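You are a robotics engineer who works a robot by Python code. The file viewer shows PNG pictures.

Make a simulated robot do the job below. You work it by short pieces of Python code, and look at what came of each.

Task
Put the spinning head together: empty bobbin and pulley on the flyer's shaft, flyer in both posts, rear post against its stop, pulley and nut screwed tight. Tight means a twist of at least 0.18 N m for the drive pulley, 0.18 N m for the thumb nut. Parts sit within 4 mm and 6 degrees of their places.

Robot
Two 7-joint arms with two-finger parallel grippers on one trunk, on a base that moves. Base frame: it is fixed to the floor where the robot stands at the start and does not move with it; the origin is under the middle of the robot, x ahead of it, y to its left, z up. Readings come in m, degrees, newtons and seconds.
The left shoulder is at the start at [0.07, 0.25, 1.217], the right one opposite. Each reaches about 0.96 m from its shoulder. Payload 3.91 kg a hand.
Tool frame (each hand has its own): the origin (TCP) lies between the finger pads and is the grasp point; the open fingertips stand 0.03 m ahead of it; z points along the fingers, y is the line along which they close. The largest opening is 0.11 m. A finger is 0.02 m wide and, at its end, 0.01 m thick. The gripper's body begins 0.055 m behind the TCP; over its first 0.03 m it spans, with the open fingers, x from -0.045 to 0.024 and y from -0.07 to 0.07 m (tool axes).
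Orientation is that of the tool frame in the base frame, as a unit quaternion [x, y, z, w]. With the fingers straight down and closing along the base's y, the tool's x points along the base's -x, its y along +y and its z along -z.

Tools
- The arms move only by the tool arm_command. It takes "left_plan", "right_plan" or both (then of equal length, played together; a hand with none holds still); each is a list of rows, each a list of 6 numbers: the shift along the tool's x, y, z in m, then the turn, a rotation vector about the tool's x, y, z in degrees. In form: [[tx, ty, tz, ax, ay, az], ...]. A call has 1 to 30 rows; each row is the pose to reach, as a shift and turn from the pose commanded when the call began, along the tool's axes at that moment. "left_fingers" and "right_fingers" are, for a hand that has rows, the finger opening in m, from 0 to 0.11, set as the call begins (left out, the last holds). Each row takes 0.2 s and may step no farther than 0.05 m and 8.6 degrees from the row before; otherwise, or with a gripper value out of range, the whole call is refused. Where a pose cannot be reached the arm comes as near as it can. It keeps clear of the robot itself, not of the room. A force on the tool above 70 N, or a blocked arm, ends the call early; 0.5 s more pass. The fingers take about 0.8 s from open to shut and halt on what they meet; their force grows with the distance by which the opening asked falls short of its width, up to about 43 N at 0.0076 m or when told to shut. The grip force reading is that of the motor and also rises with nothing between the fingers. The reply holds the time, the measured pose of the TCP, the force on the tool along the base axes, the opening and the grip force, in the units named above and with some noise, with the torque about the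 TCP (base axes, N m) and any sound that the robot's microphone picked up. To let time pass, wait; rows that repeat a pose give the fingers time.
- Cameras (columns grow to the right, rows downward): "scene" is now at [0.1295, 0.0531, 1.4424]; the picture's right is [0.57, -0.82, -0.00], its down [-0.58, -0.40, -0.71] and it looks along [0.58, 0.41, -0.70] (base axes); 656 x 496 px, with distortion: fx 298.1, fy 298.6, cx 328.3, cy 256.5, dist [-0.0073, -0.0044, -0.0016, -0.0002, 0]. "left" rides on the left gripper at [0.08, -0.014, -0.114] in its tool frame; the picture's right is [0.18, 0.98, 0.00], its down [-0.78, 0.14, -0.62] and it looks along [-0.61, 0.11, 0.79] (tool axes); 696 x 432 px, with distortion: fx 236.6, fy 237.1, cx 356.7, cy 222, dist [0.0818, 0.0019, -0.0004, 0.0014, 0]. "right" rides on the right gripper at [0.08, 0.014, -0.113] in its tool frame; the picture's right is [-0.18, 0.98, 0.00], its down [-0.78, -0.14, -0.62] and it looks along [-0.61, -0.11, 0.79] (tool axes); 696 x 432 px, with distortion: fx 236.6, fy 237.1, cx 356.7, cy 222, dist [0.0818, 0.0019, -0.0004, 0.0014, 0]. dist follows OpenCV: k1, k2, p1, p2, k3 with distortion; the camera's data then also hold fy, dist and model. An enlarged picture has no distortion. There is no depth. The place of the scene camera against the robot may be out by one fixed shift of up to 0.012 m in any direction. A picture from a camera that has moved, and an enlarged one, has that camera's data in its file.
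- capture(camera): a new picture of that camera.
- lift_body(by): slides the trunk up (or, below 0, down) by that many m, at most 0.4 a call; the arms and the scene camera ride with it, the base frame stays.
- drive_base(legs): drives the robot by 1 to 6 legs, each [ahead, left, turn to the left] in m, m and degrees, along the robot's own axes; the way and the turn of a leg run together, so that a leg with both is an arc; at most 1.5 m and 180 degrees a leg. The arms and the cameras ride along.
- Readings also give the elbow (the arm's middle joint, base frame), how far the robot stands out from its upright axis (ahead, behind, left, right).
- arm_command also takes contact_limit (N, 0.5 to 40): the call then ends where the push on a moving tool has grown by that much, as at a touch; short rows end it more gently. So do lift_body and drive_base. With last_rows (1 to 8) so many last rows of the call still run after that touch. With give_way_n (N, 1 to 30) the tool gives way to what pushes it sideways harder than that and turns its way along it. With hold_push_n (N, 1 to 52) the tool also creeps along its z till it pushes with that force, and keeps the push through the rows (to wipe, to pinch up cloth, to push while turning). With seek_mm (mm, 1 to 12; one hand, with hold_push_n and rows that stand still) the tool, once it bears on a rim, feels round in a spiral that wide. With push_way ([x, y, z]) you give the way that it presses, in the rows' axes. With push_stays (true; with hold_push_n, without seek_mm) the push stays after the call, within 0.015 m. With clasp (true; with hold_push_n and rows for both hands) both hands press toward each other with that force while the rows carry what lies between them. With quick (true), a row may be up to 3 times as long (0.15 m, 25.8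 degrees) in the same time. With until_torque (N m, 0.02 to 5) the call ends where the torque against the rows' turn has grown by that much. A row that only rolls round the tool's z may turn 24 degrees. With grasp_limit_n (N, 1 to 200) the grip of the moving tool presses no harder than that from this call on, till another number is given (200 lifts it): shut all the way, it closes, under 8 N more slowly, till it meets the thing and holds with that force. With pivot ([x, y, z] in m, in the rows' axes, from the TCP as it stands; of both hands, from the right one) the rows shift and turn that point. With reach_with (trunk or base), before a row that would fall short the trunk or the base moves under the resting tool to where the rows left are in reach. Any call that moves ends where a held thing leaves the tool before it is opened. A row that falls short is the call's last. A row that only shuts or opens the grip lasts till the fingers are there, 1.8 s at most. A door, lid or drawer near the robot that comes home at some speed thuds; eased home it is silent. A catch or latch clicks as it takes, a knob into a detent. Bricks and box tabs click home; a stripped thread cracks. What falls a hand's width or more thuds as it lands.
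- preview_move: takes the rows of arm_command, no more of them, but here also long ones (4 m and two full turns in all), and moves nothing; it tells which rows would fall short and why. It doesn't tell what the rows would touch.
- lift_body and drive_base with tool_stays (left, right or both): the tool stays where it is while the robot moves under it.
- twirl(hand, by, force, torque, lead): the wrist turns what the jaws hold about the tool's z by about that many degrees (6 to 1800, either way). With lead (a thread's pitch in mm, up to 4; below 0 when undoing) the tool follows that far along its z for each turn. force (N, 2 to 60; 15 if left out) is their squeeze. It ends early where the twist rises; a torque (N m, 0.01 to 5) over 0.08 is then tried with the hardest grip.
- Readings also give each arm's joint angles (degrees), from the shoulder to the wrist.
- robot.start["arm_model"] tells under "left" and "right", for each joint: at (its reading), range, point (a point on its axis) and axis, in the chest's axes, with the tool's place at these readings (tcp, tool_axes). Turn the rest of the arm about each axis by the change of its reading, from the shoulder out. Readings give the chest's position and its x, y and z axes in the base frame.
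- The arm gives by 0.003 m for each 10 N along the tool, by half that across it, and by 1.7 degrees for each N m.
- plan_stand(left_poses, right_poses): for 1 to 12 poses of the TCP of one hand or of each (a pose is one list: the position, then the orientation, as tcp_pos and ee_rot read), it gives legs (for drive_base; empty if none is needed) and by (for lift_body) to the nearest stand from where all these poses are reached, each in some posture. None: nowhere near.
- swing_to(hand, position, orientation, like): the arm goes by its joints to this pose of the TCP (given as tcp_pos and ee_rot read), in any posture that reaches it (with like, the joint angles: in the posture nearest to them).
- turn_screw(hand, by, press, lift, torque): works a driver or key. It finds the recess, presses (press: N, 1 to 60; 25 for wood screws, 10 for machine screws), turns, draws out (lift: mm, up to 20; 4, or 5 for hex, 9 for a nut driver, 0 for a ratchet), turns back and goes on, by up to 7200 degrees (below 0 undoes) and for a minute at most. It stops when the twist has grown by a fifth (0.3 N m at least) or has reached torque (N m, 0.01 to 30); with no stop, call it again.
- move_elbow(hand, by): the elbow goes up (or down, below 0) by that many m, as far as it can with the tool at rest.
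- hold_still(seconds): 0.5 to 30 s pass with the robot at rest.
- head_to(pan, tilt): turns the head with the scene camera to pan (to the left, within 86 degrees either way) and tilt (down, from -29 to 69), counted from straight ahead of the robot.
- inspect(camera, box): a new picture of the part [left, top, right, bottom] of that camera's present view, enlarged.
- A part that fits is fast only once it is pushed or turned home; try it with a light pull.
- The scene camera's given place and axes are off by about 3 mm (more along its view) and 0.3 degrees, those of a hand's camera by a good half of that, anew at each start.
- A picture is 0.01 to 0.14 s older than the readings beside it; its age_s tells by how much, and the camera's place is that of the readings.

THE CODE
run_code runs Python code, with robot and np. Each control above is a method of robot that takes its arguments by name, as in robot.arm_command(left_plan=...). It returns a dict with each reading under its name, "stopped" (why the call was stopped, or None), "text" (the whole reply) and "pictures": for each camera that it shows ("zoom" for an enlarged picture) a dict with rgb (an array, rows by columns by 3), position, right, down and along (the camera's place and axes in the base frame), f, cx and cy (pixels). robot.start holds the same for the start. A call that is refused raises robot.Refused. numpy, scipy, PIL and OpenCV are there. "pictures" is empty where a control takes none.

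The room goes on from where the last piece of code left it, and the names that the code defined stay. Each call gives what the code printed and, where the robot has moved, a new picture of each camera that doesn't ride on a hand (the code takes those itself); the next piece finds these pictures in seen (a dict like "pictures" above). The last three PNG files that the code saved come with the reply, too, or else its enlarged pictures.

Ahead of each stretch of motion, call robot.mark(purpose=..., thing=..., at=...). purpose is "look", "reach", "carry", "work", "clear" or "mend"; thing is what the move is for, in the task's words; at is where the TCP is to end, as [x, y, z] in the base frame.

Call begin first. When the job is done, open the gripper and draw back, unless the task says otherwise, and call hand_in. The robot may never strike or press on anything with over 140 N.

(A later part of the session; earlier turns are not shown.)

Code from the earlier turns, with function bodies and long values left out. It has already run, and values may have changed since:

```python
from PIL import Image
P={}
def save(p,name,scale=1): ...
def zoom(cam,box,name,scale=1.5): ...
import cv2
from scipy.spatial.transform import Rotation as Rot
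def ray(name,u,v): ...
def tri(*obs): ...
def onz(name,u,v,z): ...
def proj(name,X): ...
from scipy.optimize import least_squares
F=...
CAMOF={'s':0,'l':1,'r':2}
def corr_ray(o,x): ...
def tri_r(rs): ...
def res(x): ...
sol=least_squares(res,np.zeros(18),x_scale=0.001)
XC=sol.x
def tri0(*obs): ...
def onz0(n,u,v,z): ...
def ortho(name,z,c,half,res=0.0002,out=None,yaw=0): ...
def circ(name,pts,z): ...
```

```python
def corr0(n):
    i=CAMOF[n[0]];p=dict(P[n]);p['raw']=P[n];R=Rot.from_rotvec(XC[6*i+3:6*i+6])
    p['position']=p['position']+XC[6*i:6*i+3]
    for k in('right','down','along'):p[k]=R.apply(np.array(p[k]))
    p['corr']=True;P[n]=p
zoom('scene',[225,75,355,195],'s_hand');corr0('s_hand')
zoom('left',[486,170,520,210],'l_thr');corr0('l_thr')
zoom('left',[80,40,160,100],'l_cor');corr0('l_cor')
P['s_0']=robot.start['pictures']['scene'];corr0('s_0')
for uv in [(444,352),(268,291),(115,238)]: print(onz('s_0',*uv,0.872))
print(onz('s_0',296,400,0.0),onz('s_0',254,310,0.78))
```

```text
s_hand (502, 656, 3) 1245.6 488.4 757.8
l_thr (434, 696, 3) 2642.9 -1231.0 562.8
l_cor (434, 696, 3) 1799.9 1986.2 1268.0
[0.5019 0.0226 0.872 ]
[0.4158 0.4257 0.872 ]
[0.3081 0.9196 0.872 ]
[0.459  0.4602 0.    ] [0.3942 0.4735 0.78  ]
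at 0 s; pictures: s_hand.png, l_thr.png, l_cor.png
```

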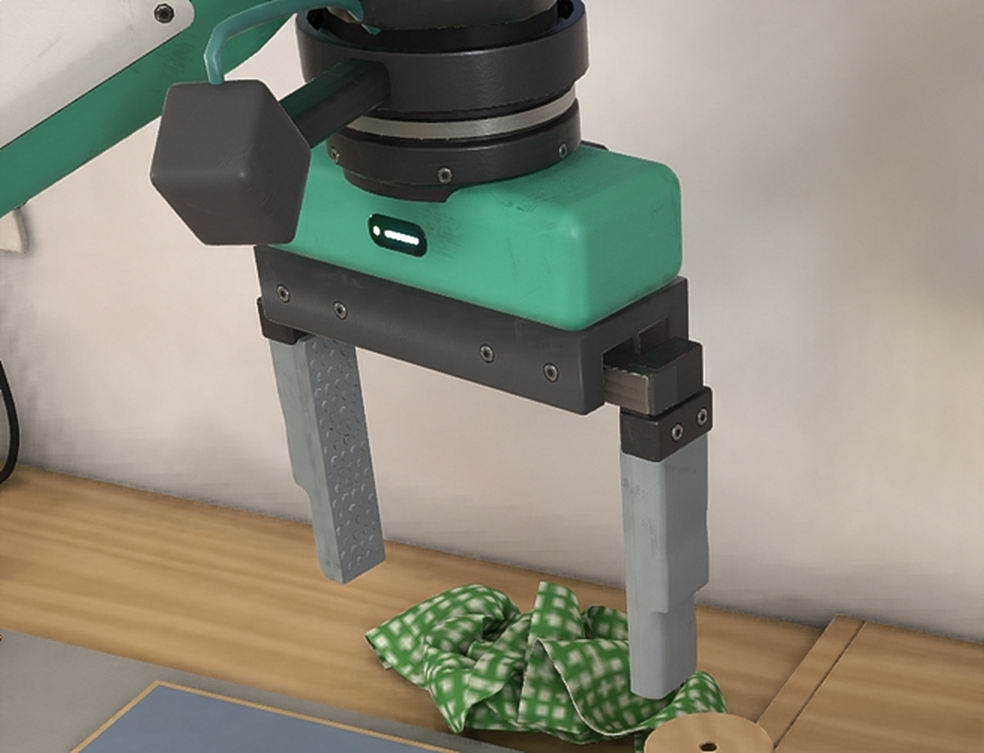

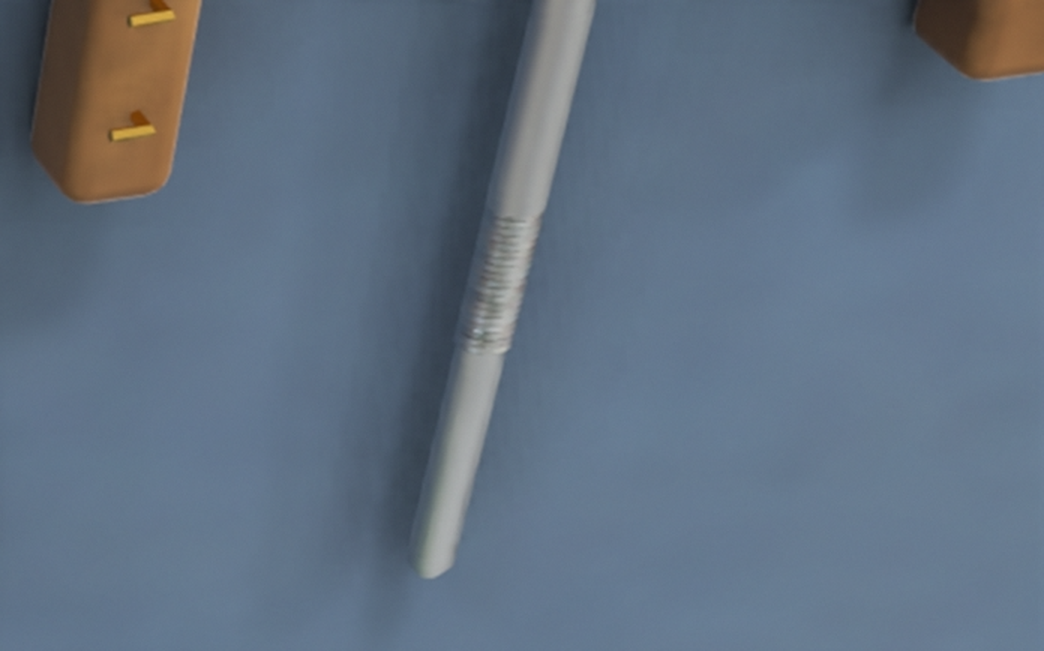

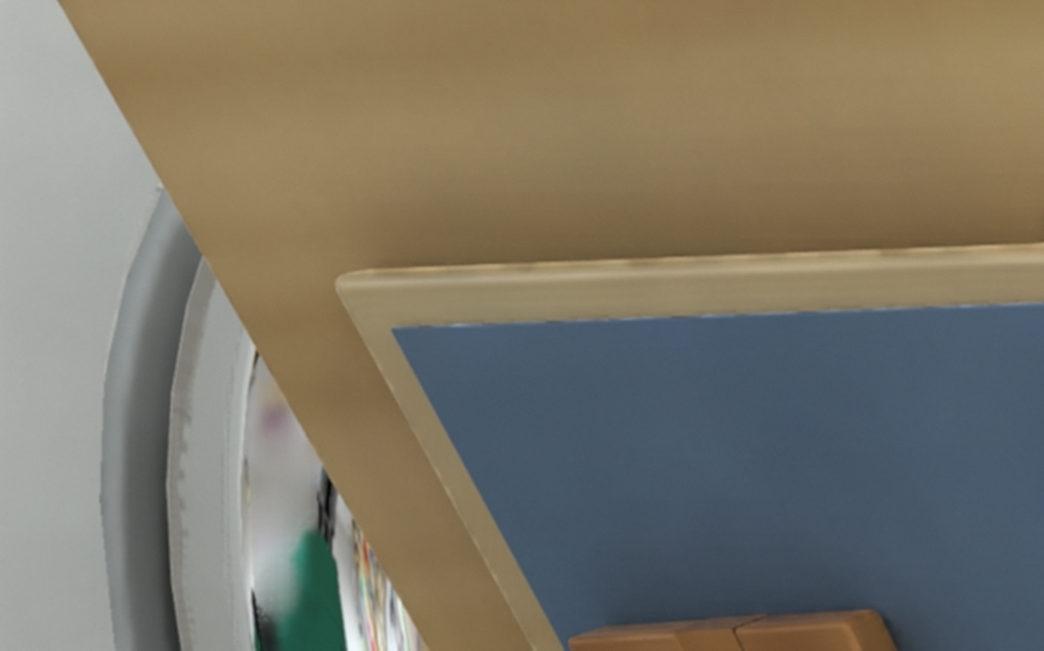

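```python
print('mat',tri(('r_c',355,230),('l_cor',391,328)))
AM=robot.start['arm_model']
def fk(hand,q,ch_p,ch_R,all=False):
    m=AM[hand];R=np.eye(3);t=np.zeros(3);pts=[]
    for i in range(7):
        p=np.array(m['point'][i]);ax=np.array(m['axis'][i]);ax=ax/np.linalg.norm(ax)
        pts.append(ch_p+ch_R@(R@p+t))
        Ri=Rot.from_rotvec(ax*np.radians(q[i]-m['at'][i])).as_matrix()
        t=R@(p-Ri@p)+t;R=R@Ri
    T=np.array(m['tool_axes']).T
    o=(ch_p+ch_R@(R@np.array(m['tcp'])+t),ch_R@R@T)
    return o+(np.array(pts),) if all else o
s=robot.start
chp=np.array(s['chest position']);chR=np.array(s['chest axes']).T
print(fk('left',s['left_joint angles'],chp,chR))
def ik(hand,p,R,q0,ch_p,ch_R,w=0.002):
    rg=np.array(AM[hand]['range']);q0=np.clip(np.array(q0,float),rg[:,0]+.5,rg[:,1]-.5);mid=rg.mean(1);hw=(rg[:,1]-rg[:,0])/2
    def f(q):
        pp,RR=fk(hand,q,ch_p,ch_R)
        return np.r_[(pp-p)*100,Rot.from_matrix(RR@R.T).as_rotvec()*30,(q-q0)*w,0.25*((q-mid)/hw)**4]
    so=least_squares(f,q0,bounds=(rg[:,0],rg[:,1]));r=f(so.x)
    return so.x,np.linalg.norm(r[:3])*10,np.degrees(np.linalg.norm(r[3:6])/30)
def Rz(a):return Rot.from_euler('z',a,degrees=True).as_matrix()
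def Ry(a):return Rot.from_euler('y',a,degrees=True).as_matrix()
def Rx(a):return Rot.from_euler('x',a,degrees=True).as_matrix()
D0=np.diag([-1.,1,-1])
def down(yaw):return Rz(yaw)@D0
def horiz(yaw):return Rz(yaw)@Ry(-90)@D0
TH=12.8
def W(n,a,z):return Rz(TH)@np.array([n,a,z])
def TT(p):return Rz(-TH)@np.array(p)
print(horiz(0))
def test(n,a,hd,z,az=(0.60,0.2,1.03),hy=-30):
    cp=W(n,a,z);cR=Rz(TH+hd)
    L=[('pre',W(.68,.484,1.05),down(20)),('flyR',W(.68,.484,.913),down(20)),('lift',W(.64,.40,1.05),down(0)),('vert',W(*az),horiz(TH+hy)),('mid',W(.62,.2,1.08),down(50)),('insR',W(.717,.115,1.008),down(TH+90)),('insL',W(.621,.115,1.008),down(TH+90)),('nut',W(.787,.18,.913),down(TH)),('stud',W(.668,.263,.96),down(TH))]
    Rr=[('bob',W(.804,-.034,.99),down(TH)),('over',W(az[0]+.04,az[1]+.02,az[2]+.23),down(TH)),('pul',W(.817,.112,.913),down(TH)),('tw',W(az[0]+.04,az[1]+.02,az[2]+.09),down(TH)),('post',W(.65,-.037,.97),down(TH)),('postm',W(.6,.1,1.1),down(TH-45)),('post2',W(.669,.25,1.0),down(TH-90)),('post3',W(.669,.205,1.0),down(TH-90))]
    for h,S in(('left',L),('right',Rr)):
        q=s[h+'_joint angles']
        for nm,p,R in S:
            q,e1,e2=ik(h,p,R,q,cp,cR);print(h,nm,q.round(0),round(e1,1),round(e2,1),'elbow',TT(fk(h,q,cp,cR,True)[2][3]).round(2))
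test(.10,.17,0,1.32)
```

```text
mat (array([0.5425, 0.057 , 0.8832]), array([0.1907, 0.1907]))
(array([0.5028, 0.3958, 1.1804]), array([[-1.    , -0.0013,  0.0054],
       [-0.0013,  1.    ,  0.0005],
       [-0.0054,  0.0005, -1.    ]]))
[[-0.  0.  1.]
 [ 0.  1.  0.]
 [-1.  0. -0.]]
left pre [ 76.  55. -83. 100.  81. -87.  53.] 0.0 0.0 elbow [0.41 0.73 1.26]
left flyR [ 65.  51. -88.  92.  73. -74.  51.] 0.0 0.0 elbow [0.41 0.72 1.21]
left lift [ 82.  49. -92. 109.  82. -84.  47.] 0.0 0.0 elbow [0.44 0.71 1.28]
left vert [ 46.  39. -93. 121. -51. -56. 100.] 0.0 0.0 elbow [0.4  0.66 1.1 ]
left mid [ 81.  24. -87. 104.  82. -91. 117.] 0.0 0.0 elbow [0.54 0.56 1.26]
left insR [ 76.   7. -89.  73.  77. -86. 157.] 0.0 0.0 elbow [0.55 0.45 1.23]
left insL [ 71.  11. -86.  93.  72. -91. 171.] 0.0 0.0 elbow [0.54 0.48 1.2 ]
left nut [ 71.   7. -91.  55.  76. -77.  50.] 0.0 0.0 elbow [0.54 0.45 1.19]
left stud [ 74.  28. -95.  94.  75. -79.  68.] 0.0 0.0 elbow [0.51 0.59 1.22]
right bob [  82.   29.  -98.   70.  -93.   77. -139.] 0.0 0.0 elbow [ 0.52 -0.26  1.27]
right over [ 111.   11.  -98.   89.  -69.   87. -103.] 0.0 0.0 elbow [ 0.54 -0.14  1.46]
right pul [  77.    8. -103.   51.  -91.   71. -136.] 0.0 0.0 elbow [ 0.55 -0.12  1.23]
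right tw [  97.   11. -101.   92.  -83.   81. -100.] 0.0 0.0 elbow [ 0.56 -0.14  1.37]
right post [  82.   43. -104.  103. -100.   73. -118.] 0.0 0.0 elbow [ 0.47 -0.34  1.27]
right postm [  95.   29. -101.  111.  -89.   81.  -54.] 0.0 0.0 elbow [ 0.52 -0.26  1.35]
right post2 [  84.    5. -101.   80.  -94.   77.  -14.] 0.0 0.0 elbow [ 0.56 -0.1   1.27]
right post3 [  84.   11. -101.   85.  -95.   77.  -15.] 0.0 0.0 elbow [ 0.56 -0.14  1.27]
at 0 s; pictures: none, as the robot has not moved
```

```python
tg=W(.10,.14,0);hd=17.0
# an arc leg: body-frame way for the wanted end point
th=np.radians(hd);V=np.array([[np.sin(th),-(1-np.cos(th))],[1-np.cos(th),np.sin(th)]])/th
leg=np.linalg.solve(V,tg[:2]);print(tg,leg)
robot.mark(purpose='reach',thing='flyer and empty bobbin',at=[0.44,0.69,1.26])
r=robot.lift_body(by=0.08);print(r['stopped'])
r=robot.drive_base(legs=[[float(leg[0]),float(leg[1]),hd]]);print(r['stopped'])
robot.mark(purpose='look',thing='spinning head parts',at=[float(x) for x in r['left_tcp_pos']])
r=robot.head_to(pan=3,tilt=46);print(r['text'])
r=robot.capture(camera='left');print(r.keys())
```

```text
[0.0665 0.1587 0.    ] [0.0895 0.1476]
None
None
time: 4.8
left_tcp_pos: [0.4379, 0.6859, 1.2577]
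left_ee_rot: [-0.148, 0.989, -0.001, 0.0]
left_wrist_force: [-0.1, -0.3, -0.5]
left_torque: [0.0, 0.0, -0.01]
left_finger_gap: 0.1101
left_gripper_force: 0.1
left_joint angles: [83.5, 66.4, -58.2, 108.8, 96.1, -115.2, 43.1]
left_elbow: [0.1251, 0.8113, 1.2935]
right_tcp_pos: [0.5623, 0.2403, 1.2602]
right_ee_rot: [-0.147, 0.989, -0.001, -0.001]
right_wrist_force: [-1.2, 0.4, 0.3]
right_torque: [0.02, -0.01, 0.01]
right_finger_gap: 0.11
right_gripper_force: 0.0
right_joint angles: [104.3, 28.5, -82.9, 107.9, -73.7, 99.1, -98.5]
right_elbow: [0.591, -0.1252, 1.3901]
trunk travel left (down, up): [-0.734, 0.206]
robot x, y, heading: [0.0698, 0.1582, 17.0]
stands out: [0.566, 0.29, 0.693, 0.491]
chest position: [0.0732, 0.1605, 1.2987]
chest axes: [[0.9565, 0.2916, -0.0037], [-0.2916, 0.9565, -0.0011], [0.0032, 0.0022, 1.0]]
head pan, tilt: [3.1, 45.9]
dict_keys(['stopped', 'text', 'taken', 'pictures'])
at 5 s; pictures: scene
```

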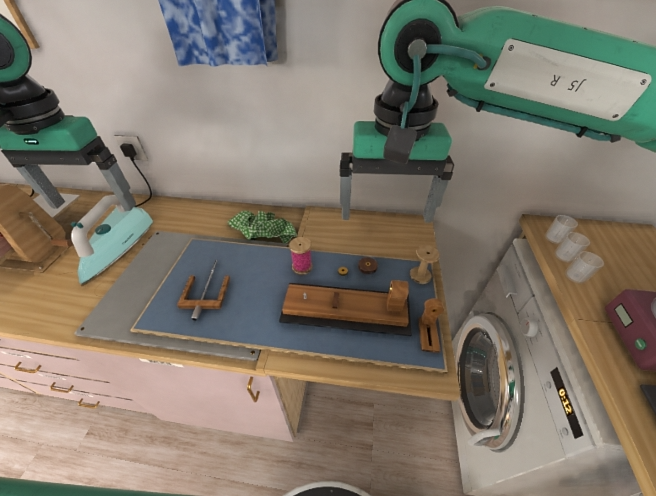

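```python
print(r['text'],r['taken'])
ST={'left_tcp_pos':[0.4379,0.6859,1.2577],'left_ee_rot':[-0.148,0.989,-0.001,0.0],'right_tcp_pos':[0.5623,0.2403,1.2602],'right_ee_rot':[-0.147,0.989,-0.001,-0.001]}
from PIL import ImageDraw
def look(cam,X,half,name,scale=1.5,marks=None,sv=True):
    c=robot.capture(camera=cam)['pictures'][cam];X=np.array(X,float)
    uv=proj(c,X);H,Wd=c['rgb'].shape[:2];dz=(X-c['position'])@c['along'];h=max(half*c['f']/dz,10);w=h*Wd/H
    box=[int(round(max(0,uv[0]-w))),int(round(max(0,uv[1]-h))),int(round(min(Wd,uv[0]+w))),int(round(min(H,uv[1]+h)))]
    p=robot.inspect(camera=cam,box=box)['pictures']['zoom'];p['scale']=scale;p['cam']=cam;p['st']=dict(ST);P[name]=p
    if sv: show(name,marks)
    return p
def render(name,marks=None):
    p=P[name];im=Image.fromarray(np.asarray(p['rgb']).astype('uint8'));sc=p.get('scale',1)
    im=im.resize((int(im.width*sc),int(im.height*sc)),Image.LANCZOS);d=ImageDraw.Draw(im)
    for m in (marks if marks is not None else []):
        m=np.array(m,float)
        if m.ndim==1:
            u,v=proj(p,m);d.line([u-5,v,u+5,v],fill=(255,0,0));d.line([u,v-5,u,v+5],fill=(255,0,0))
        else: d.line([tuple(q) for q in proj(p,m)],fill=(0,255,0))
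    d.text((3,3),name,fill=(255,255,0));return im
def show(name,marks=None): render(name,marks).save(name+'.png')
def mosaic(names,out,marks=None,cols=2):
    ims=[render(n,marks) for n in names];w=700;h=520 if any(i.height>440 for i in ims) else 440
    M=Image.new('RGB',(w*cols,h*((len(ims)+cols-1)//cols)))
    for i,im in enumerate(ims):M.paste(im,(w*(i%cols),h*(i//cols)))
    M.save(out+'.png');print(out,'cell',w,h)
X0={k:tri(*o)[0] for k,o in F.items()}
X0['bob']=np.array([0.7917,0.1454,0.9731])
mk=list(X0.values())
look('left',[.555,.675,.89],.11,'l1_fly',marks=mk)
look('scene',[.555,.675,.89],.10,'s1_fly',marks=mk)
look('right',[.70,.22,.93],.13,'r1_a',marks=mk)
```

```text
taken
at 5 s; pictures: l1_fly.png, s1_fly.png, r1_a.png
```

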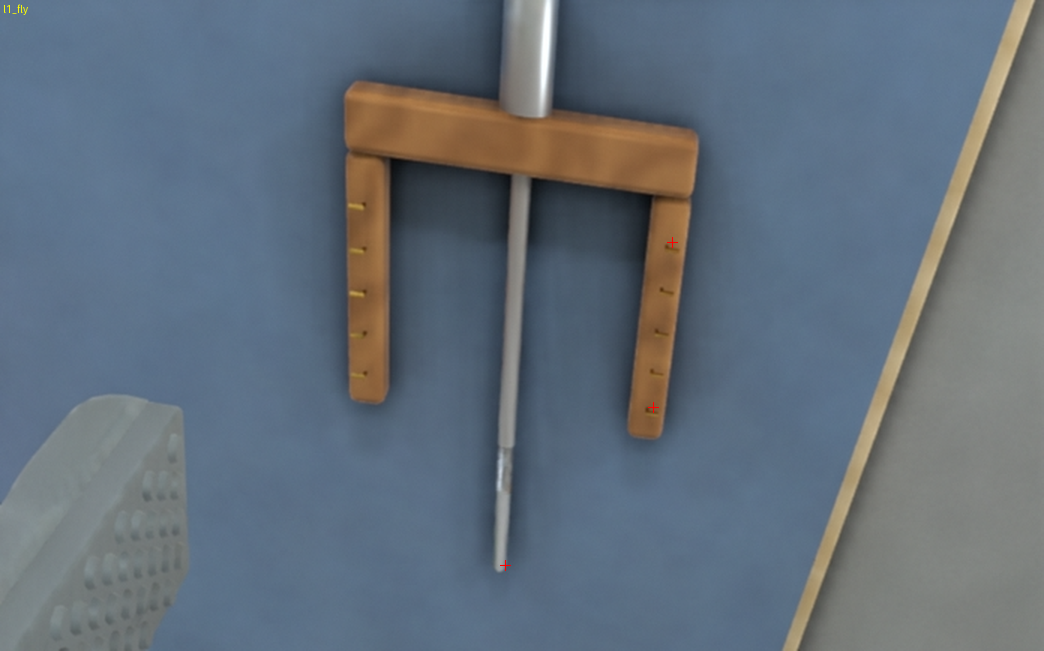

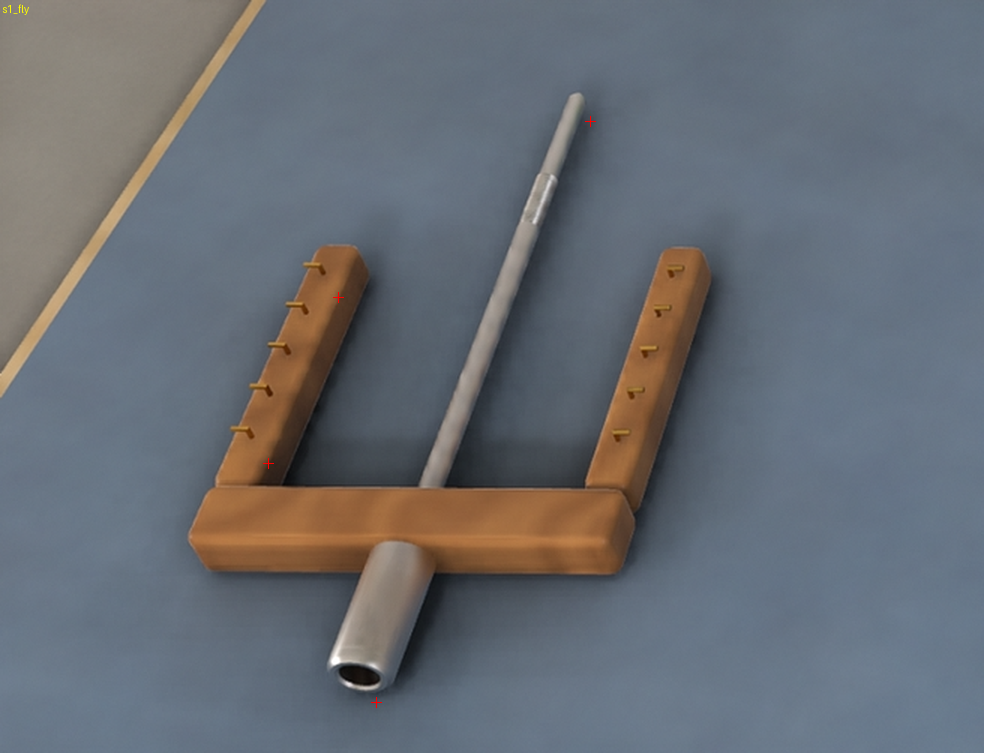

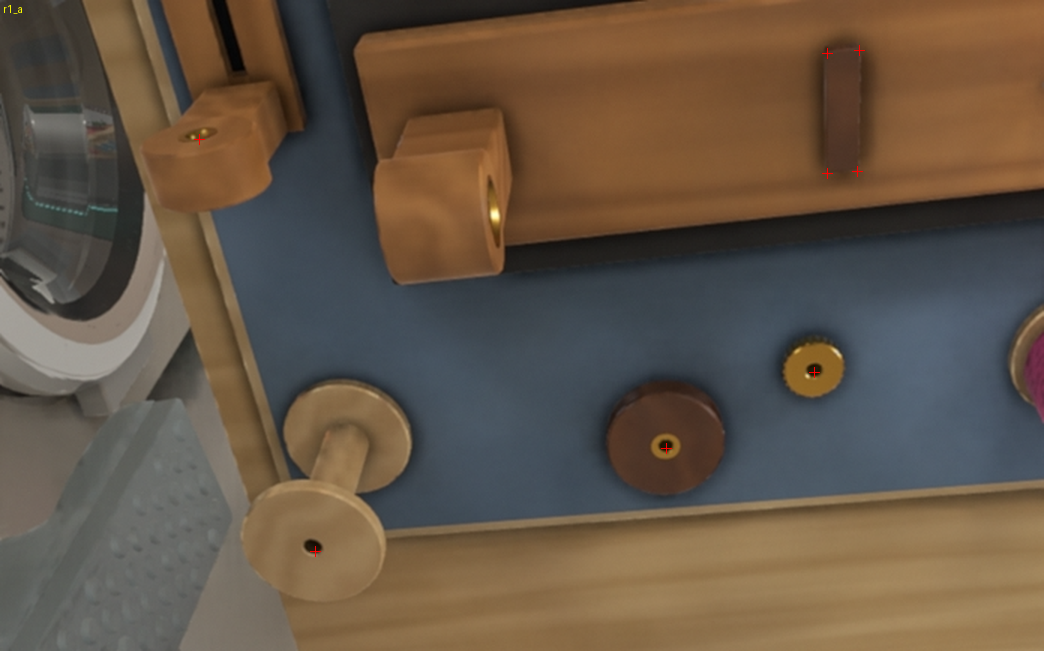

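```python
look('scene',[.68,.39,.93],.10,'s1_mid')
look('scene',[.69,.16,.93],.11,'s1_right')
look('right',[.647,.20,.98],.03,'r1_fp')
look('right',[.66,.40,.93],.09,'r1_b',sv=False)
```

```text
at 5 s; pictures: s1_mid.png, s1_right.png, r1_fp.png
```

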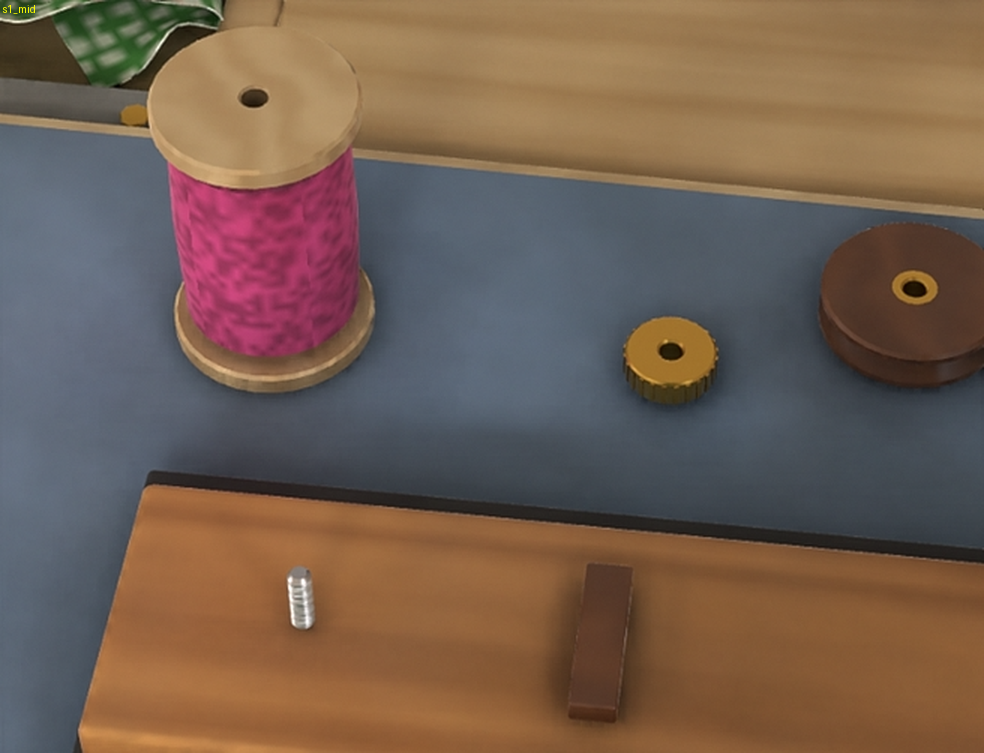

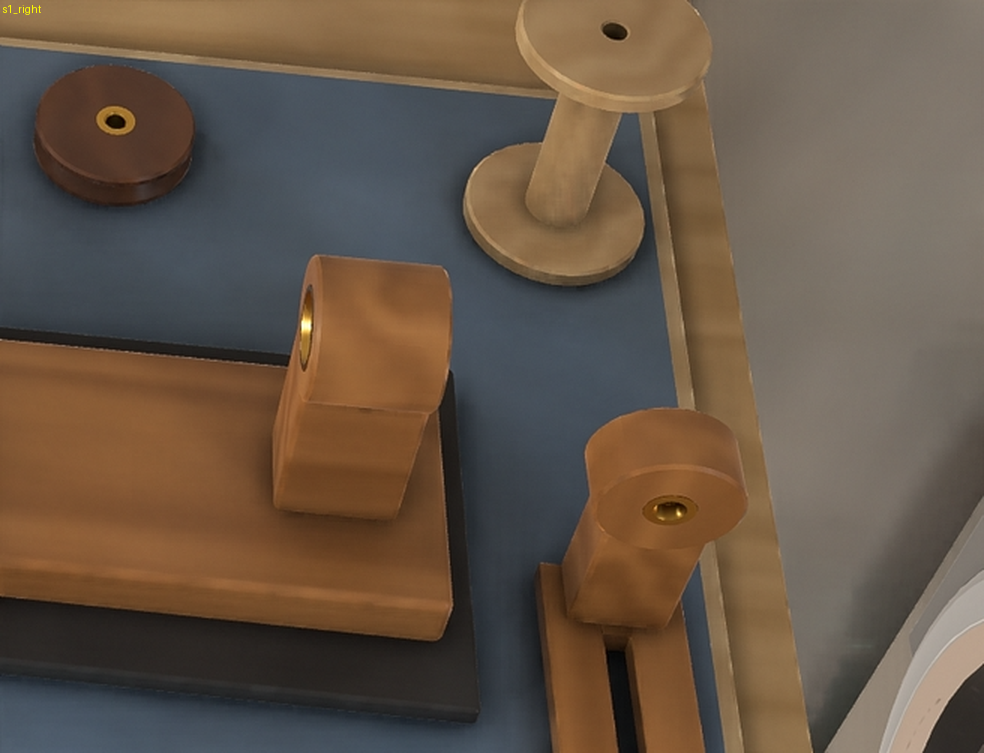

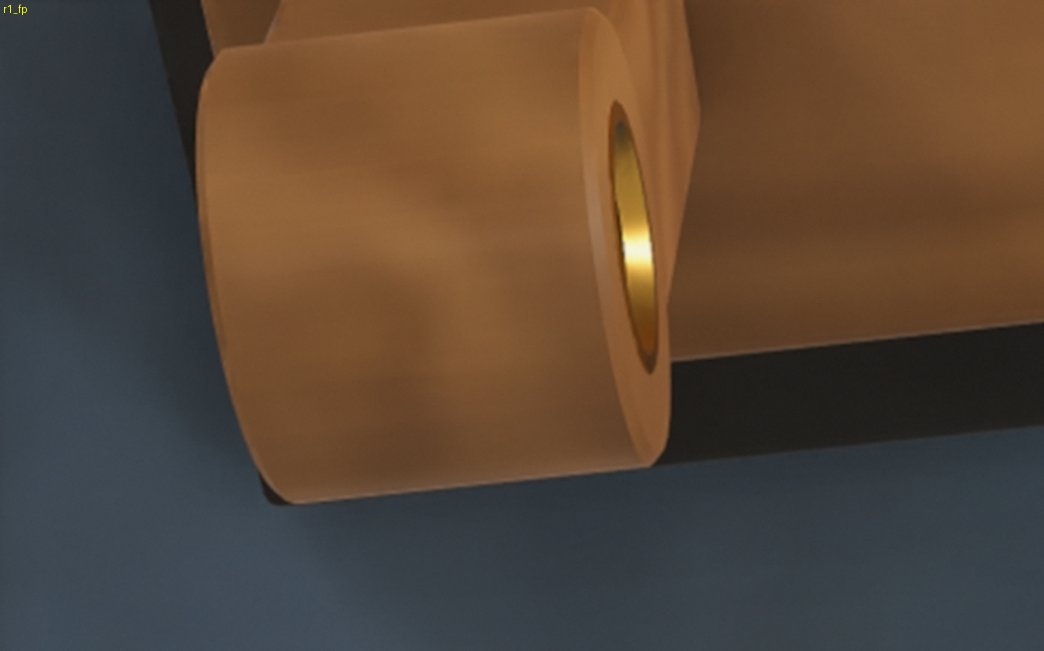

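```python
RAW={}
def raw(n):
    if n not in RAW:
        p=dict(P[n].get('raw',P[n]));p['scale']=P[n].get('scale',1);RAW[n]=p
    return RAW[n]
OBS={k:list(v) for k,v in F.items()}
def add(n,**kw):
    for k,uv in kw.items():
        OBS[k]=[o for o in OBS.get(k,[]) if o[0]!=n]+[(n,)+tuple(uv)]
add('s_bob',bob=(516,196))
add('r1_a',bob=(313,546),pul=(666,445.5),nut=(814,370.5),rph=(199,134),st1=(859,171),st2=(827,173),st3=(860,49),st4=(826,51))
add('s1_mid',fb=(254,97),nut=(671,350),pul=(914,287),stud=(299.5,572),st1=(587,563),st2=(633,566),st3=(569,704),st4=(616,707))
add('s1_right',bob=(615,31),pul=(115.5,120),rph=(670,510))
add('s1_fly',tip=(577,98),ori=(359,675),hk1=(324,273),hk2=(251,437))
add('l1_fly',tip=(499.5,571),hk1=(647,410),hk2=(667,247))
add('r_c',mat=(355,230));add('l_cor',mat=(391,328))
add('r1_fp',fpi=(633,237));add('s1_right',fpi=(306.5,327))
CAL=np.zeros(21);EP={}
def epoch(n):return n.split('_')[0]
def cpose(n,cal,ep):
    p=raw(n);i=CAMOF[n[0]];A=np.array([p['right'],p['down'],p['along']]).T
    pos=p['position']+A@cal[6*i:6*i+3];A2=A@Rot.from_rotvec(cal[6*i+3:6*i+6]).as_matrix()
    if i==0:pos=pos+Rz(0 if epoch(n)=='s' else 17)@cal[18:21]
    e=ep.get(epoch(n))
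    if e is not None:pos=pos+e[:3];A2=Rot.from_rotvec(e[3:]).as_matrix()@A2
    return pos,A2
def fix(n):
    p=dict(raw(n));pos,A=cpose(n,CAL,EP);p['position']=pos;p['right'],p['down'],p['along']=A.T;P[n]=p
def BA(pr=True):
    global CAL,EP,XX
    ks=[k for k in OBS if len(OBS[k])>1];names=sorted({o[0] for k in ks for o in OBS[k]});eps=sorted({epoch(n) for n in names})
    loc={}
    for k in ks:
        for o in OBS[k]:
            p=raw(o[0]);loc[o]=np.array([p['right'],p['down'],p['along']])@ray(p,*o[1:])[1]
    sig=np.r_[[.003]*3,[.005]*3,([.0015]*3+[.003]*3)*2,[.006]*3,([.0003]*3+[.0007]*3)*len(eps)]
    def f(x):
        ep={e:x[21+6*i:27+6*i] for i,e in enumerate(eps)};C={n:cpose(n,x,ep) for n in names};out=[]
        for k in ks:
            rs=[(C[o[0]][0],C[o[0]][1]@loc[o]) for o in OBS[k]];rs=[(a,b/np.linalg.norm(b)) for a,b in rs];X=tri_r(rs)
            w=.0002 if k in('nut','pul','bob','fb','ori','rph','fpi','mat') else .0005
            for o,d in rs:out+=list(np.cross(X-o,d)/w)
        return np.r_[out,x/sig]
    so=least_squares(f,np.zeros(len(sig)),x_scale=.001);x=so.x;CAL=x[:21];EP={e:x[21+6*i:27+6*i] for i,e in enumerate(eps)}
    for n in list(P):
        if '_' in n:fix(n)
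    XX={k:tri(*OBS[k])[0] for k in ks}
    print('cost',round(so.cost,1),(CAL*1000).round(1))
    if pr:
        for k in ks:print(k,XX[k],'T',TT(XX[k]),tri(*OBS[k])[1].round(1))
BA()
_look=look
def look(cam,X,half,name,scale=1.5,marks=None,sv=True):
    RAW.pop(name,None);_look(cam,X,half,name,scale,sv=False);fix(name)
    if sv:show(name,marks)
from scipy.spatial.transform import Slerp
from scipy.ndimage import gaussian_filter1d
def pose(h):return np.array(ST[h+'_tcp_pos'],float),Rot.from_quat(ST[h+'_ee_rot']).as_matrix()
def upd(r,pr=True,hands=('left','right')):
    global ST
    ST={k:v for k,v in r.items() if k!='pictures'}
    if pr:
        print('t',r['time'],'stopped',r['stopped'],{k:v for k,v in ST.items() if k not in robot.start})
        for h in hands:print(' ',h,r[h+'_tcp_pos'],r[h+'_ee_rot'],'F',r[h+'_wrist_force'],'T',r[h+'_torque'],'gap',r[h+'_finger_gap'],r[h+'_gripper_force'],'q',r[h+'_joint angles'])
    return r
def dense(h,wps,v,w,smooth,start=None):
    p,R=start or pose(h);ps=[p];qs=[Rot.from_matrix(R).as_quat()]
    for p2,R2 in wps:
        p2=np.array(p2,float);R2=R if R2 is None else R2;rv=Rot.from_matrix(R2@R.T).as_rotvec()
        n=max(2,int(40*max(np.linalg.norm(p2-p)/v,np.degrees(np.linalg.norm(rv))/w)))
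        for t in np.arange(1,n+1)/n:
            ps.append(p+(p2-p)*t);q=(Rot.from_rotvec(rv*t)*Rot.from_matrix(R)).as_quat();qs.append(q if q@qs[-1]>0 else -q)
        p,R=p2,R2
    A=np.c_[ps,qs]
    if smooth and len(wps)>1:
        m=min(len(A)-1,int(smooth*40*4));B=np.r_[2*A[0]-A[m:0:-1],A,2*A[-1]-A[-2:-m-2:-1]];A=gaussian_filter1d(B,smooth*40,axis=0,mode='nearest')[m:m+len(A)]
    return A
def plan(L=None,Rr=None,v=.035,w=7,smooth=.5,nmin=1):
    Ds={h:dense(h,x,v,w,smooth) for h,x in(('left',L),('right',Rr)) if x}
    T=max(len(A)/40 for A in Ds.values());n=max(nmin,int(np.ceil(T+(1.1 if T>1 else 0))))
    wt=np.ones(n)
    if n>2:wt[0]=.55;wt[-1]=.35
    u=np.cumsum(wt)/wt.sum();kw={}
    for h,A in Ds.items():
        p,R=pose(h);rows=[]
        for t in u:
            a=np.array([np.interp(t*(len(A)-1),np.arange(len(A)),A[:,j]) for j in range(7)])
            rows.append([float(x) for x in np.r_[R.T@(a[:3]-p),Rot.from_matrix(R.T@Rot.from_quat(a[3:]).as_matrix()).as_rotvec(degrees=True)]])
        kw[h+'_plan']=rows
    return kw
def go(L=None,Rr=None,v=.035,w=7,smooth=.5,nmin=1,**k):
    kw=plan(L,Rr,v,w,smooth,nmin);return upd(robot.arm_command(**kw,**k))
def prev(L=None,Rr=None,**k):
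    kw=plan(L,Rr,**k);print('rows',[len(x) for x in kw.values()],robot.preview_move(**kw)['text'])
def mark(pu,th,at):robot.mark(purpose=pu,thing=th,at=[float(x) for x in at])
fd=XX['tip']-XX['ori'];FL=np.linalg.norm(fd);fd/=FL;fy=np.degrees(np.arctan2(fd[1],fd[0]));fl=np.array([-np.sin(np.radians(fy)),np.cos(np.radians(fy)),0]);print(FL,fy,fd)
for uv in[(346,170),(391,170),(349,390),(388,390),(650,210),(690,210),(628,425),(663,425)]:
    q=onz('l1_fly',*uv,.893)-XX['ori'];print(uv,round(q@fd,4),round(q@fl,4))
gL=XX['ori']+fd*.088-fl*.0485;gL[2]=.914;gR=XX['bob']+[0,0,.016]
prev(L=[(gL+[0,0,.06],down(fy))],Rr=[(gR+[0,0,.10],down(TH)),(gR+[0,0,.04],down(TH))])
```

```text
cost 17.2 [ 0.9  1.4  0.5 -2.1  0.7  3.6  0.2 -0.1 -0.3  0.3  1.6  3.3  0.3  0.4
  0.2 -0.7  0.3 -0.9 -1.1 -1.6 -5.1]
nut [0.7278 0.35   0.8936] T [0.7873 0.1801 0.8936] [0.  0.2 0.1 0.1 0.1]
pul [0.7715 0.2906 0.8972] T [0.8167 0.1124 0.8972] [0.  0.1 0.1 0.1 0.1 0.1]
stud [0.593  0.4049 0.9336] T [0.668  0.2635 0.9336] [0.3 0.2 0.6 0.3]
st1 [0.6308 0.342  0.9192] T [0.6909 0.1937 0.9192] [0.3 0.8 0.8 0.4 0.3]
st2 [0.6328 0.3305 0.9197] T [0.6903 0.1821 0.9197] [0.2 0.3 0.2 0.3 0.3]
st3 [0.5887 0.3324 0.9185] T [0.6477 0.1937 0.9185] [0.1 0.3 0.2 0.2 0.3]
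st4 [0.5909 0.3209 0.9193] T [0.6473 0.182  0.9193] [0.2 0.4 0.3 0.4 0.4]
sl1 [0.5809 0.0976 0.8907] T [ 0.588  -0.0335  0.8907] [0.5 0.3 0.3]
sl2 [0.5829 0.0906 0.8904] T [ 0.5885 -0.0408  0.8904] [0.2 0.1 0.2]
fb [0.7086 0.4645 0.9732] T [0.7939 0.296  0.9732] [0.  0.1 0.1]
tip [0.6462 0.707  0.8878] T [0.7868 0.5463 0.8878] [0.4 0.  0.5 0.5]
ori [0.4584 0.6395 0.8924] T [0.5887 0.522  0.8924] [0.1 0.1 0.1]
rph [0.6349 0.107  0.9515] T [ 0.6429 -0.0364  0.9515] [0.2 0.2 0.2 0.2]
hk1 [0.5603 0.7273 0.8959] T [0.7075 0.5851 0.8959] [0.3 0.2 0.3 0.1]
hk2 [0.5072 0.7089 0.8963] T [0.6516 0.5789 0.8963] [0.2 0.2 0.  0.1]
bob [0.7898 0.1451 0.9734] T [ 0.8023 -0.0334  0.9734] [0.1 0.1 0.1]
mat [0.5424 0.0574 0.8824] T [ 0.5416 -0.0642  0.8824] [0.1 0.1]
fpi [0.6383 0.2106 0.9815] T [0.6691 0.064  0.9815] [0.1 0.1]
0.19963285401593403 19.791313360911907 [ 0.9407  0.3385 -0.0231]
(346, 170) 0.0596 -0.0535
(391, 170) 0.0578 -0.0396
(349, 390) 0.1326 -0.0541
(388, 390) 0.1308 -0.0408
(650, 210) 0.0595 0.0422
(690, 210) 0.0579 0.0549
(628, 425) 0.133 0.0423
(663, 425) 0.1315 0.0545
rows [12, 12] every row is in reach
at 5 s; pictures: scene
```

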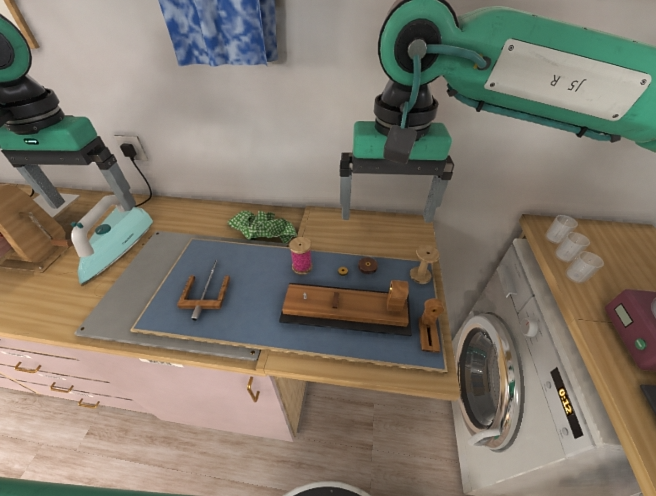

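```python
gL=XX['ori']+fd*.088-fl*.0478;gL[2]=.914
mark('reach','flyer and empty bobbin',gL)
go(L=[(gL+[0,0,.05],down(fy))],Rr=[(gR+[0,0,.10],down(TH)),(gR+[0,0,.035],down(TH))],left_fingers=.036,right_fingers=.078)
def ring(c,ax,r,n=40):
    ax=np.array(ax,float);ax/=np.linalg.norm(ax);u=np.cross(ax,[0.3,0.5,0.1]);u/=np.linalg.norm(u);v=np.cross(ax,u);t=np.linspace(0,2*np.pi,n)
    return np.array(c)+r*(np.outer(np.cos(t),u)+np.outer(np.sin(t),v))
def fingers(h):
    p,R=pose(h);g=ST[h+'_finger_gap']/2
    return [np.array([p+R@[x,sg*g,z] for x,z in[(.01,0),(.01,.03),(-.01,.03),(-.01,0)]]) for sg in(1,-1)]
look('left',XX['ori']+fd*.09,.10,'l2_fly',marks=list(XX.values())+fingers('left')+[gL*[1,1,0]+[0,0,.896]])
look('right',XX['bob'],.05,'r2_bob',marks=[ring(XX['bob'],[0,0,1],.0287),XX['bob']]+fingers('right'))
look('right',[.75,.32,.9],.07,'r2_pn',marks=[])
```

```text
t 8.3 stopped None {"left joints allow a turn about the tool's z of": [220.0, -130.0], "right joints allow a turn about the tool's z of": [300.0, -40.0]}
  left [0.558, 0.6255, 0.9666] [-0.174, 0.985, 0.0, 0.001] F [-0.1, -0.2, -0.6] T [-0.02, 0.03, 0.03] gap 0.0363 0.0 q [66.9, 50.4, -78.0, 95.3, 74.7, -85.1, 47.0]
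  right [0.789, 0.1471, 1.0288] [-0.11, 0.994, -0.001, -0.001] F [0.0, -0.1, 0.7] T [-0.01, -0.04, 0.01] gap 0.0778 0.0 q [85.3, 35.3, -93.9, 80.0, -92.8, 82.9, -130.8]
at 8 s; pictures: scene, l2_fly.png, r2_bob.png, r2_pn.png
```

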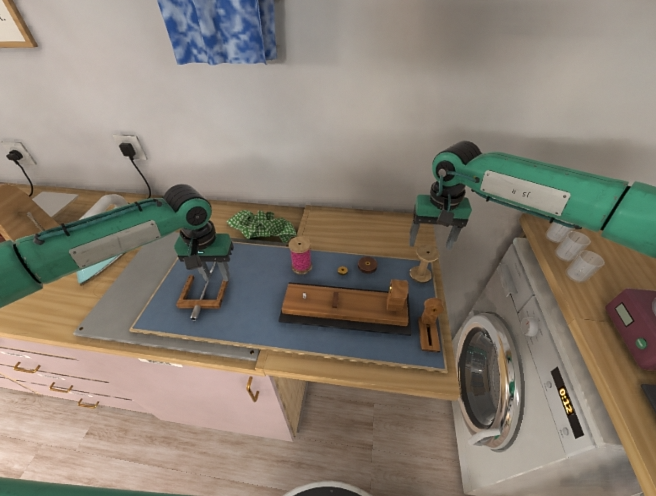

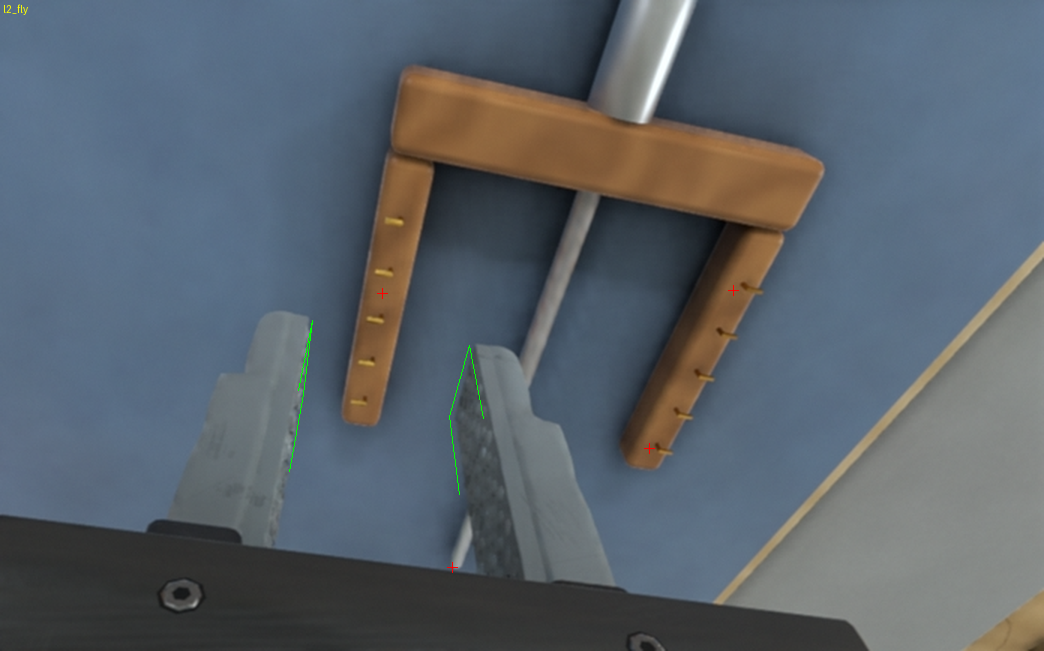

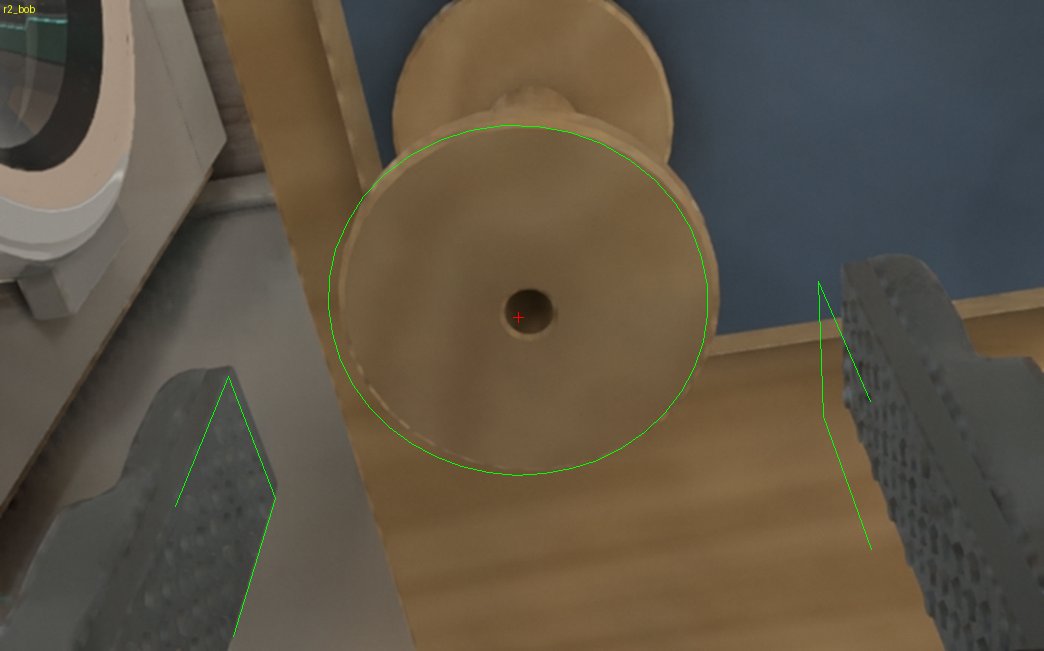

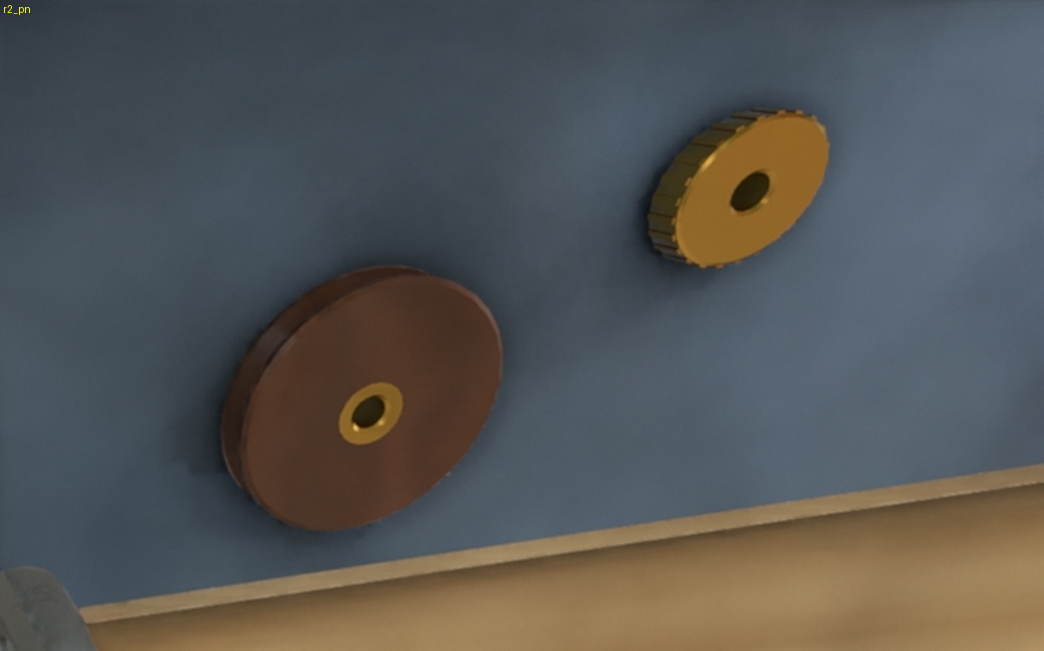

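```python
for h,n in(('left','l2_fly'),('right','r2_bob'),('right','r2_pn')):
    p,R=pose(h);q=raw(n);print(n,R.T@(q['position']-p),R.T@q['right'],R.T@q['down'],R.T@q['along'])
for h,n in(('left','l1_fly'),('right','r1_a')):
    st=P[n]['st'];p=np.array(st[h+'_tcp_pos']);R=Rot.from_quat(st[h+'_ee_rot']).as_matrix();q=raw(n);print(n,R.T@(q['position']-p),R.T@q['right'],R.T@q['down'],R.T@q['along'])
for h in('left','right'):
    p,R=pose(h);g=ST[h+'_finger_gap']/2
    look(h,p+R@[0,g,.025],.02,h[0]+'2_fp',scale=1,sv=False);look(h,p+R@[0,-g,.025],.02,h[0]+'2_fm',scale=1,sv=False)
    look(h,p+R@[.015,.035,-.068],.016,h[0]+'2_sp',scale=1,sv=False);look(h,p+R@[.015,-.035,-.068],.016,h[0]+'2_sm',scale=1,sv=False)
mosaic(['l2_fm','l2_fp','r2_fm','r2_fp'],'m1');mosaic(['l2_sm','l2_sp','r2_sm','r2_sp'],'m2')
look('scene',pose('left')[0]-[0,0,.04],.07,'s2_l',scale=1,sv=False);look('scene',pose('right')[0]-[0,0,.03],.06,'s2_r',scale=1,sv=False)
look('left',XX['stud'],.03,'l2_stud',scale=1,sv=False);look('left',XX['nut'],.03,'l2_nut',scale=1,sv=False)
mosaic(['s2_l','s2_r','l2_stud','l2_nut'],'m3',marks=fingers('left')+fingers('right')+list(XX.values()))
```

```text
l2_fly [ 0.0816 -0.0139 -0.1135] [0.1763 0.9843 0.0009] [-0.7757  0.1395 -0.6154] [-0.6059  0.1079  0.7882]
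r2_bob [ 0.0805  0.0153 -0.1116] [-0.1759  0.9845  0.0008] [-0.7759 -0.1381 -0.6155] [-0.6059 -0.1089  0.7882]
r2_pn [ 0.0805  0.0153 -0.1116] [-0.1759  0.9845  0.0008] [-0.7759 -0.1381 -0.6155] [-0.6059 -0.1089  0.7882]
l1_fly [ 0.0786 -0.0142 -0.1134] [ 0.1784  0.984  -0.0006] [-0.7755  0.1402 -0.6156] [-0.6057  0.1103  0.7881]
r1_a [ 0.0787  0.014  -0.1165] [-0.1788  0.9838  0.    ] [-0.7754 -0.1408 -0.6156] [-0.6057 -0.11    0.788 ]
m1 cell 700 440
m2 cell 700 440
Traceback (most recent call last):
  File "code14", line 12, in <module>
    look('left',XX['stud'],.03,'l2_stud',scale=1,sv=False);look('left',XX['nut'],.03,'l2_nut',scale=1,sv=False)
    ~~~~^^^^^^^^^^^^^^^^^^^^^^^^^^^^^^^^^^^^^^^^^^^^^^^^^^
  File "code12", line 55, in look
    RAW.pop(name,None);_look(cam,X,half,name,scale,sv=False);fix(name)
                       ~~~~~^^^^^^^^^^^^^^^^^^^^^^^^^^^^^^^^
  File "code10", line 9, in look
    p=robot.inspect(camera=cam,box=box)['pictures']['zoom'];p['scale']=scale;p['cam']=cam;p['st']=dict(ST);P[name]=p
      ~~~~~~~~~~~~~^^^^^^^^^^^^^^^^^^^^
Refused: -107 is not a number from 0 to 696
at 8 s; pictures: m1.png, m2.png
```

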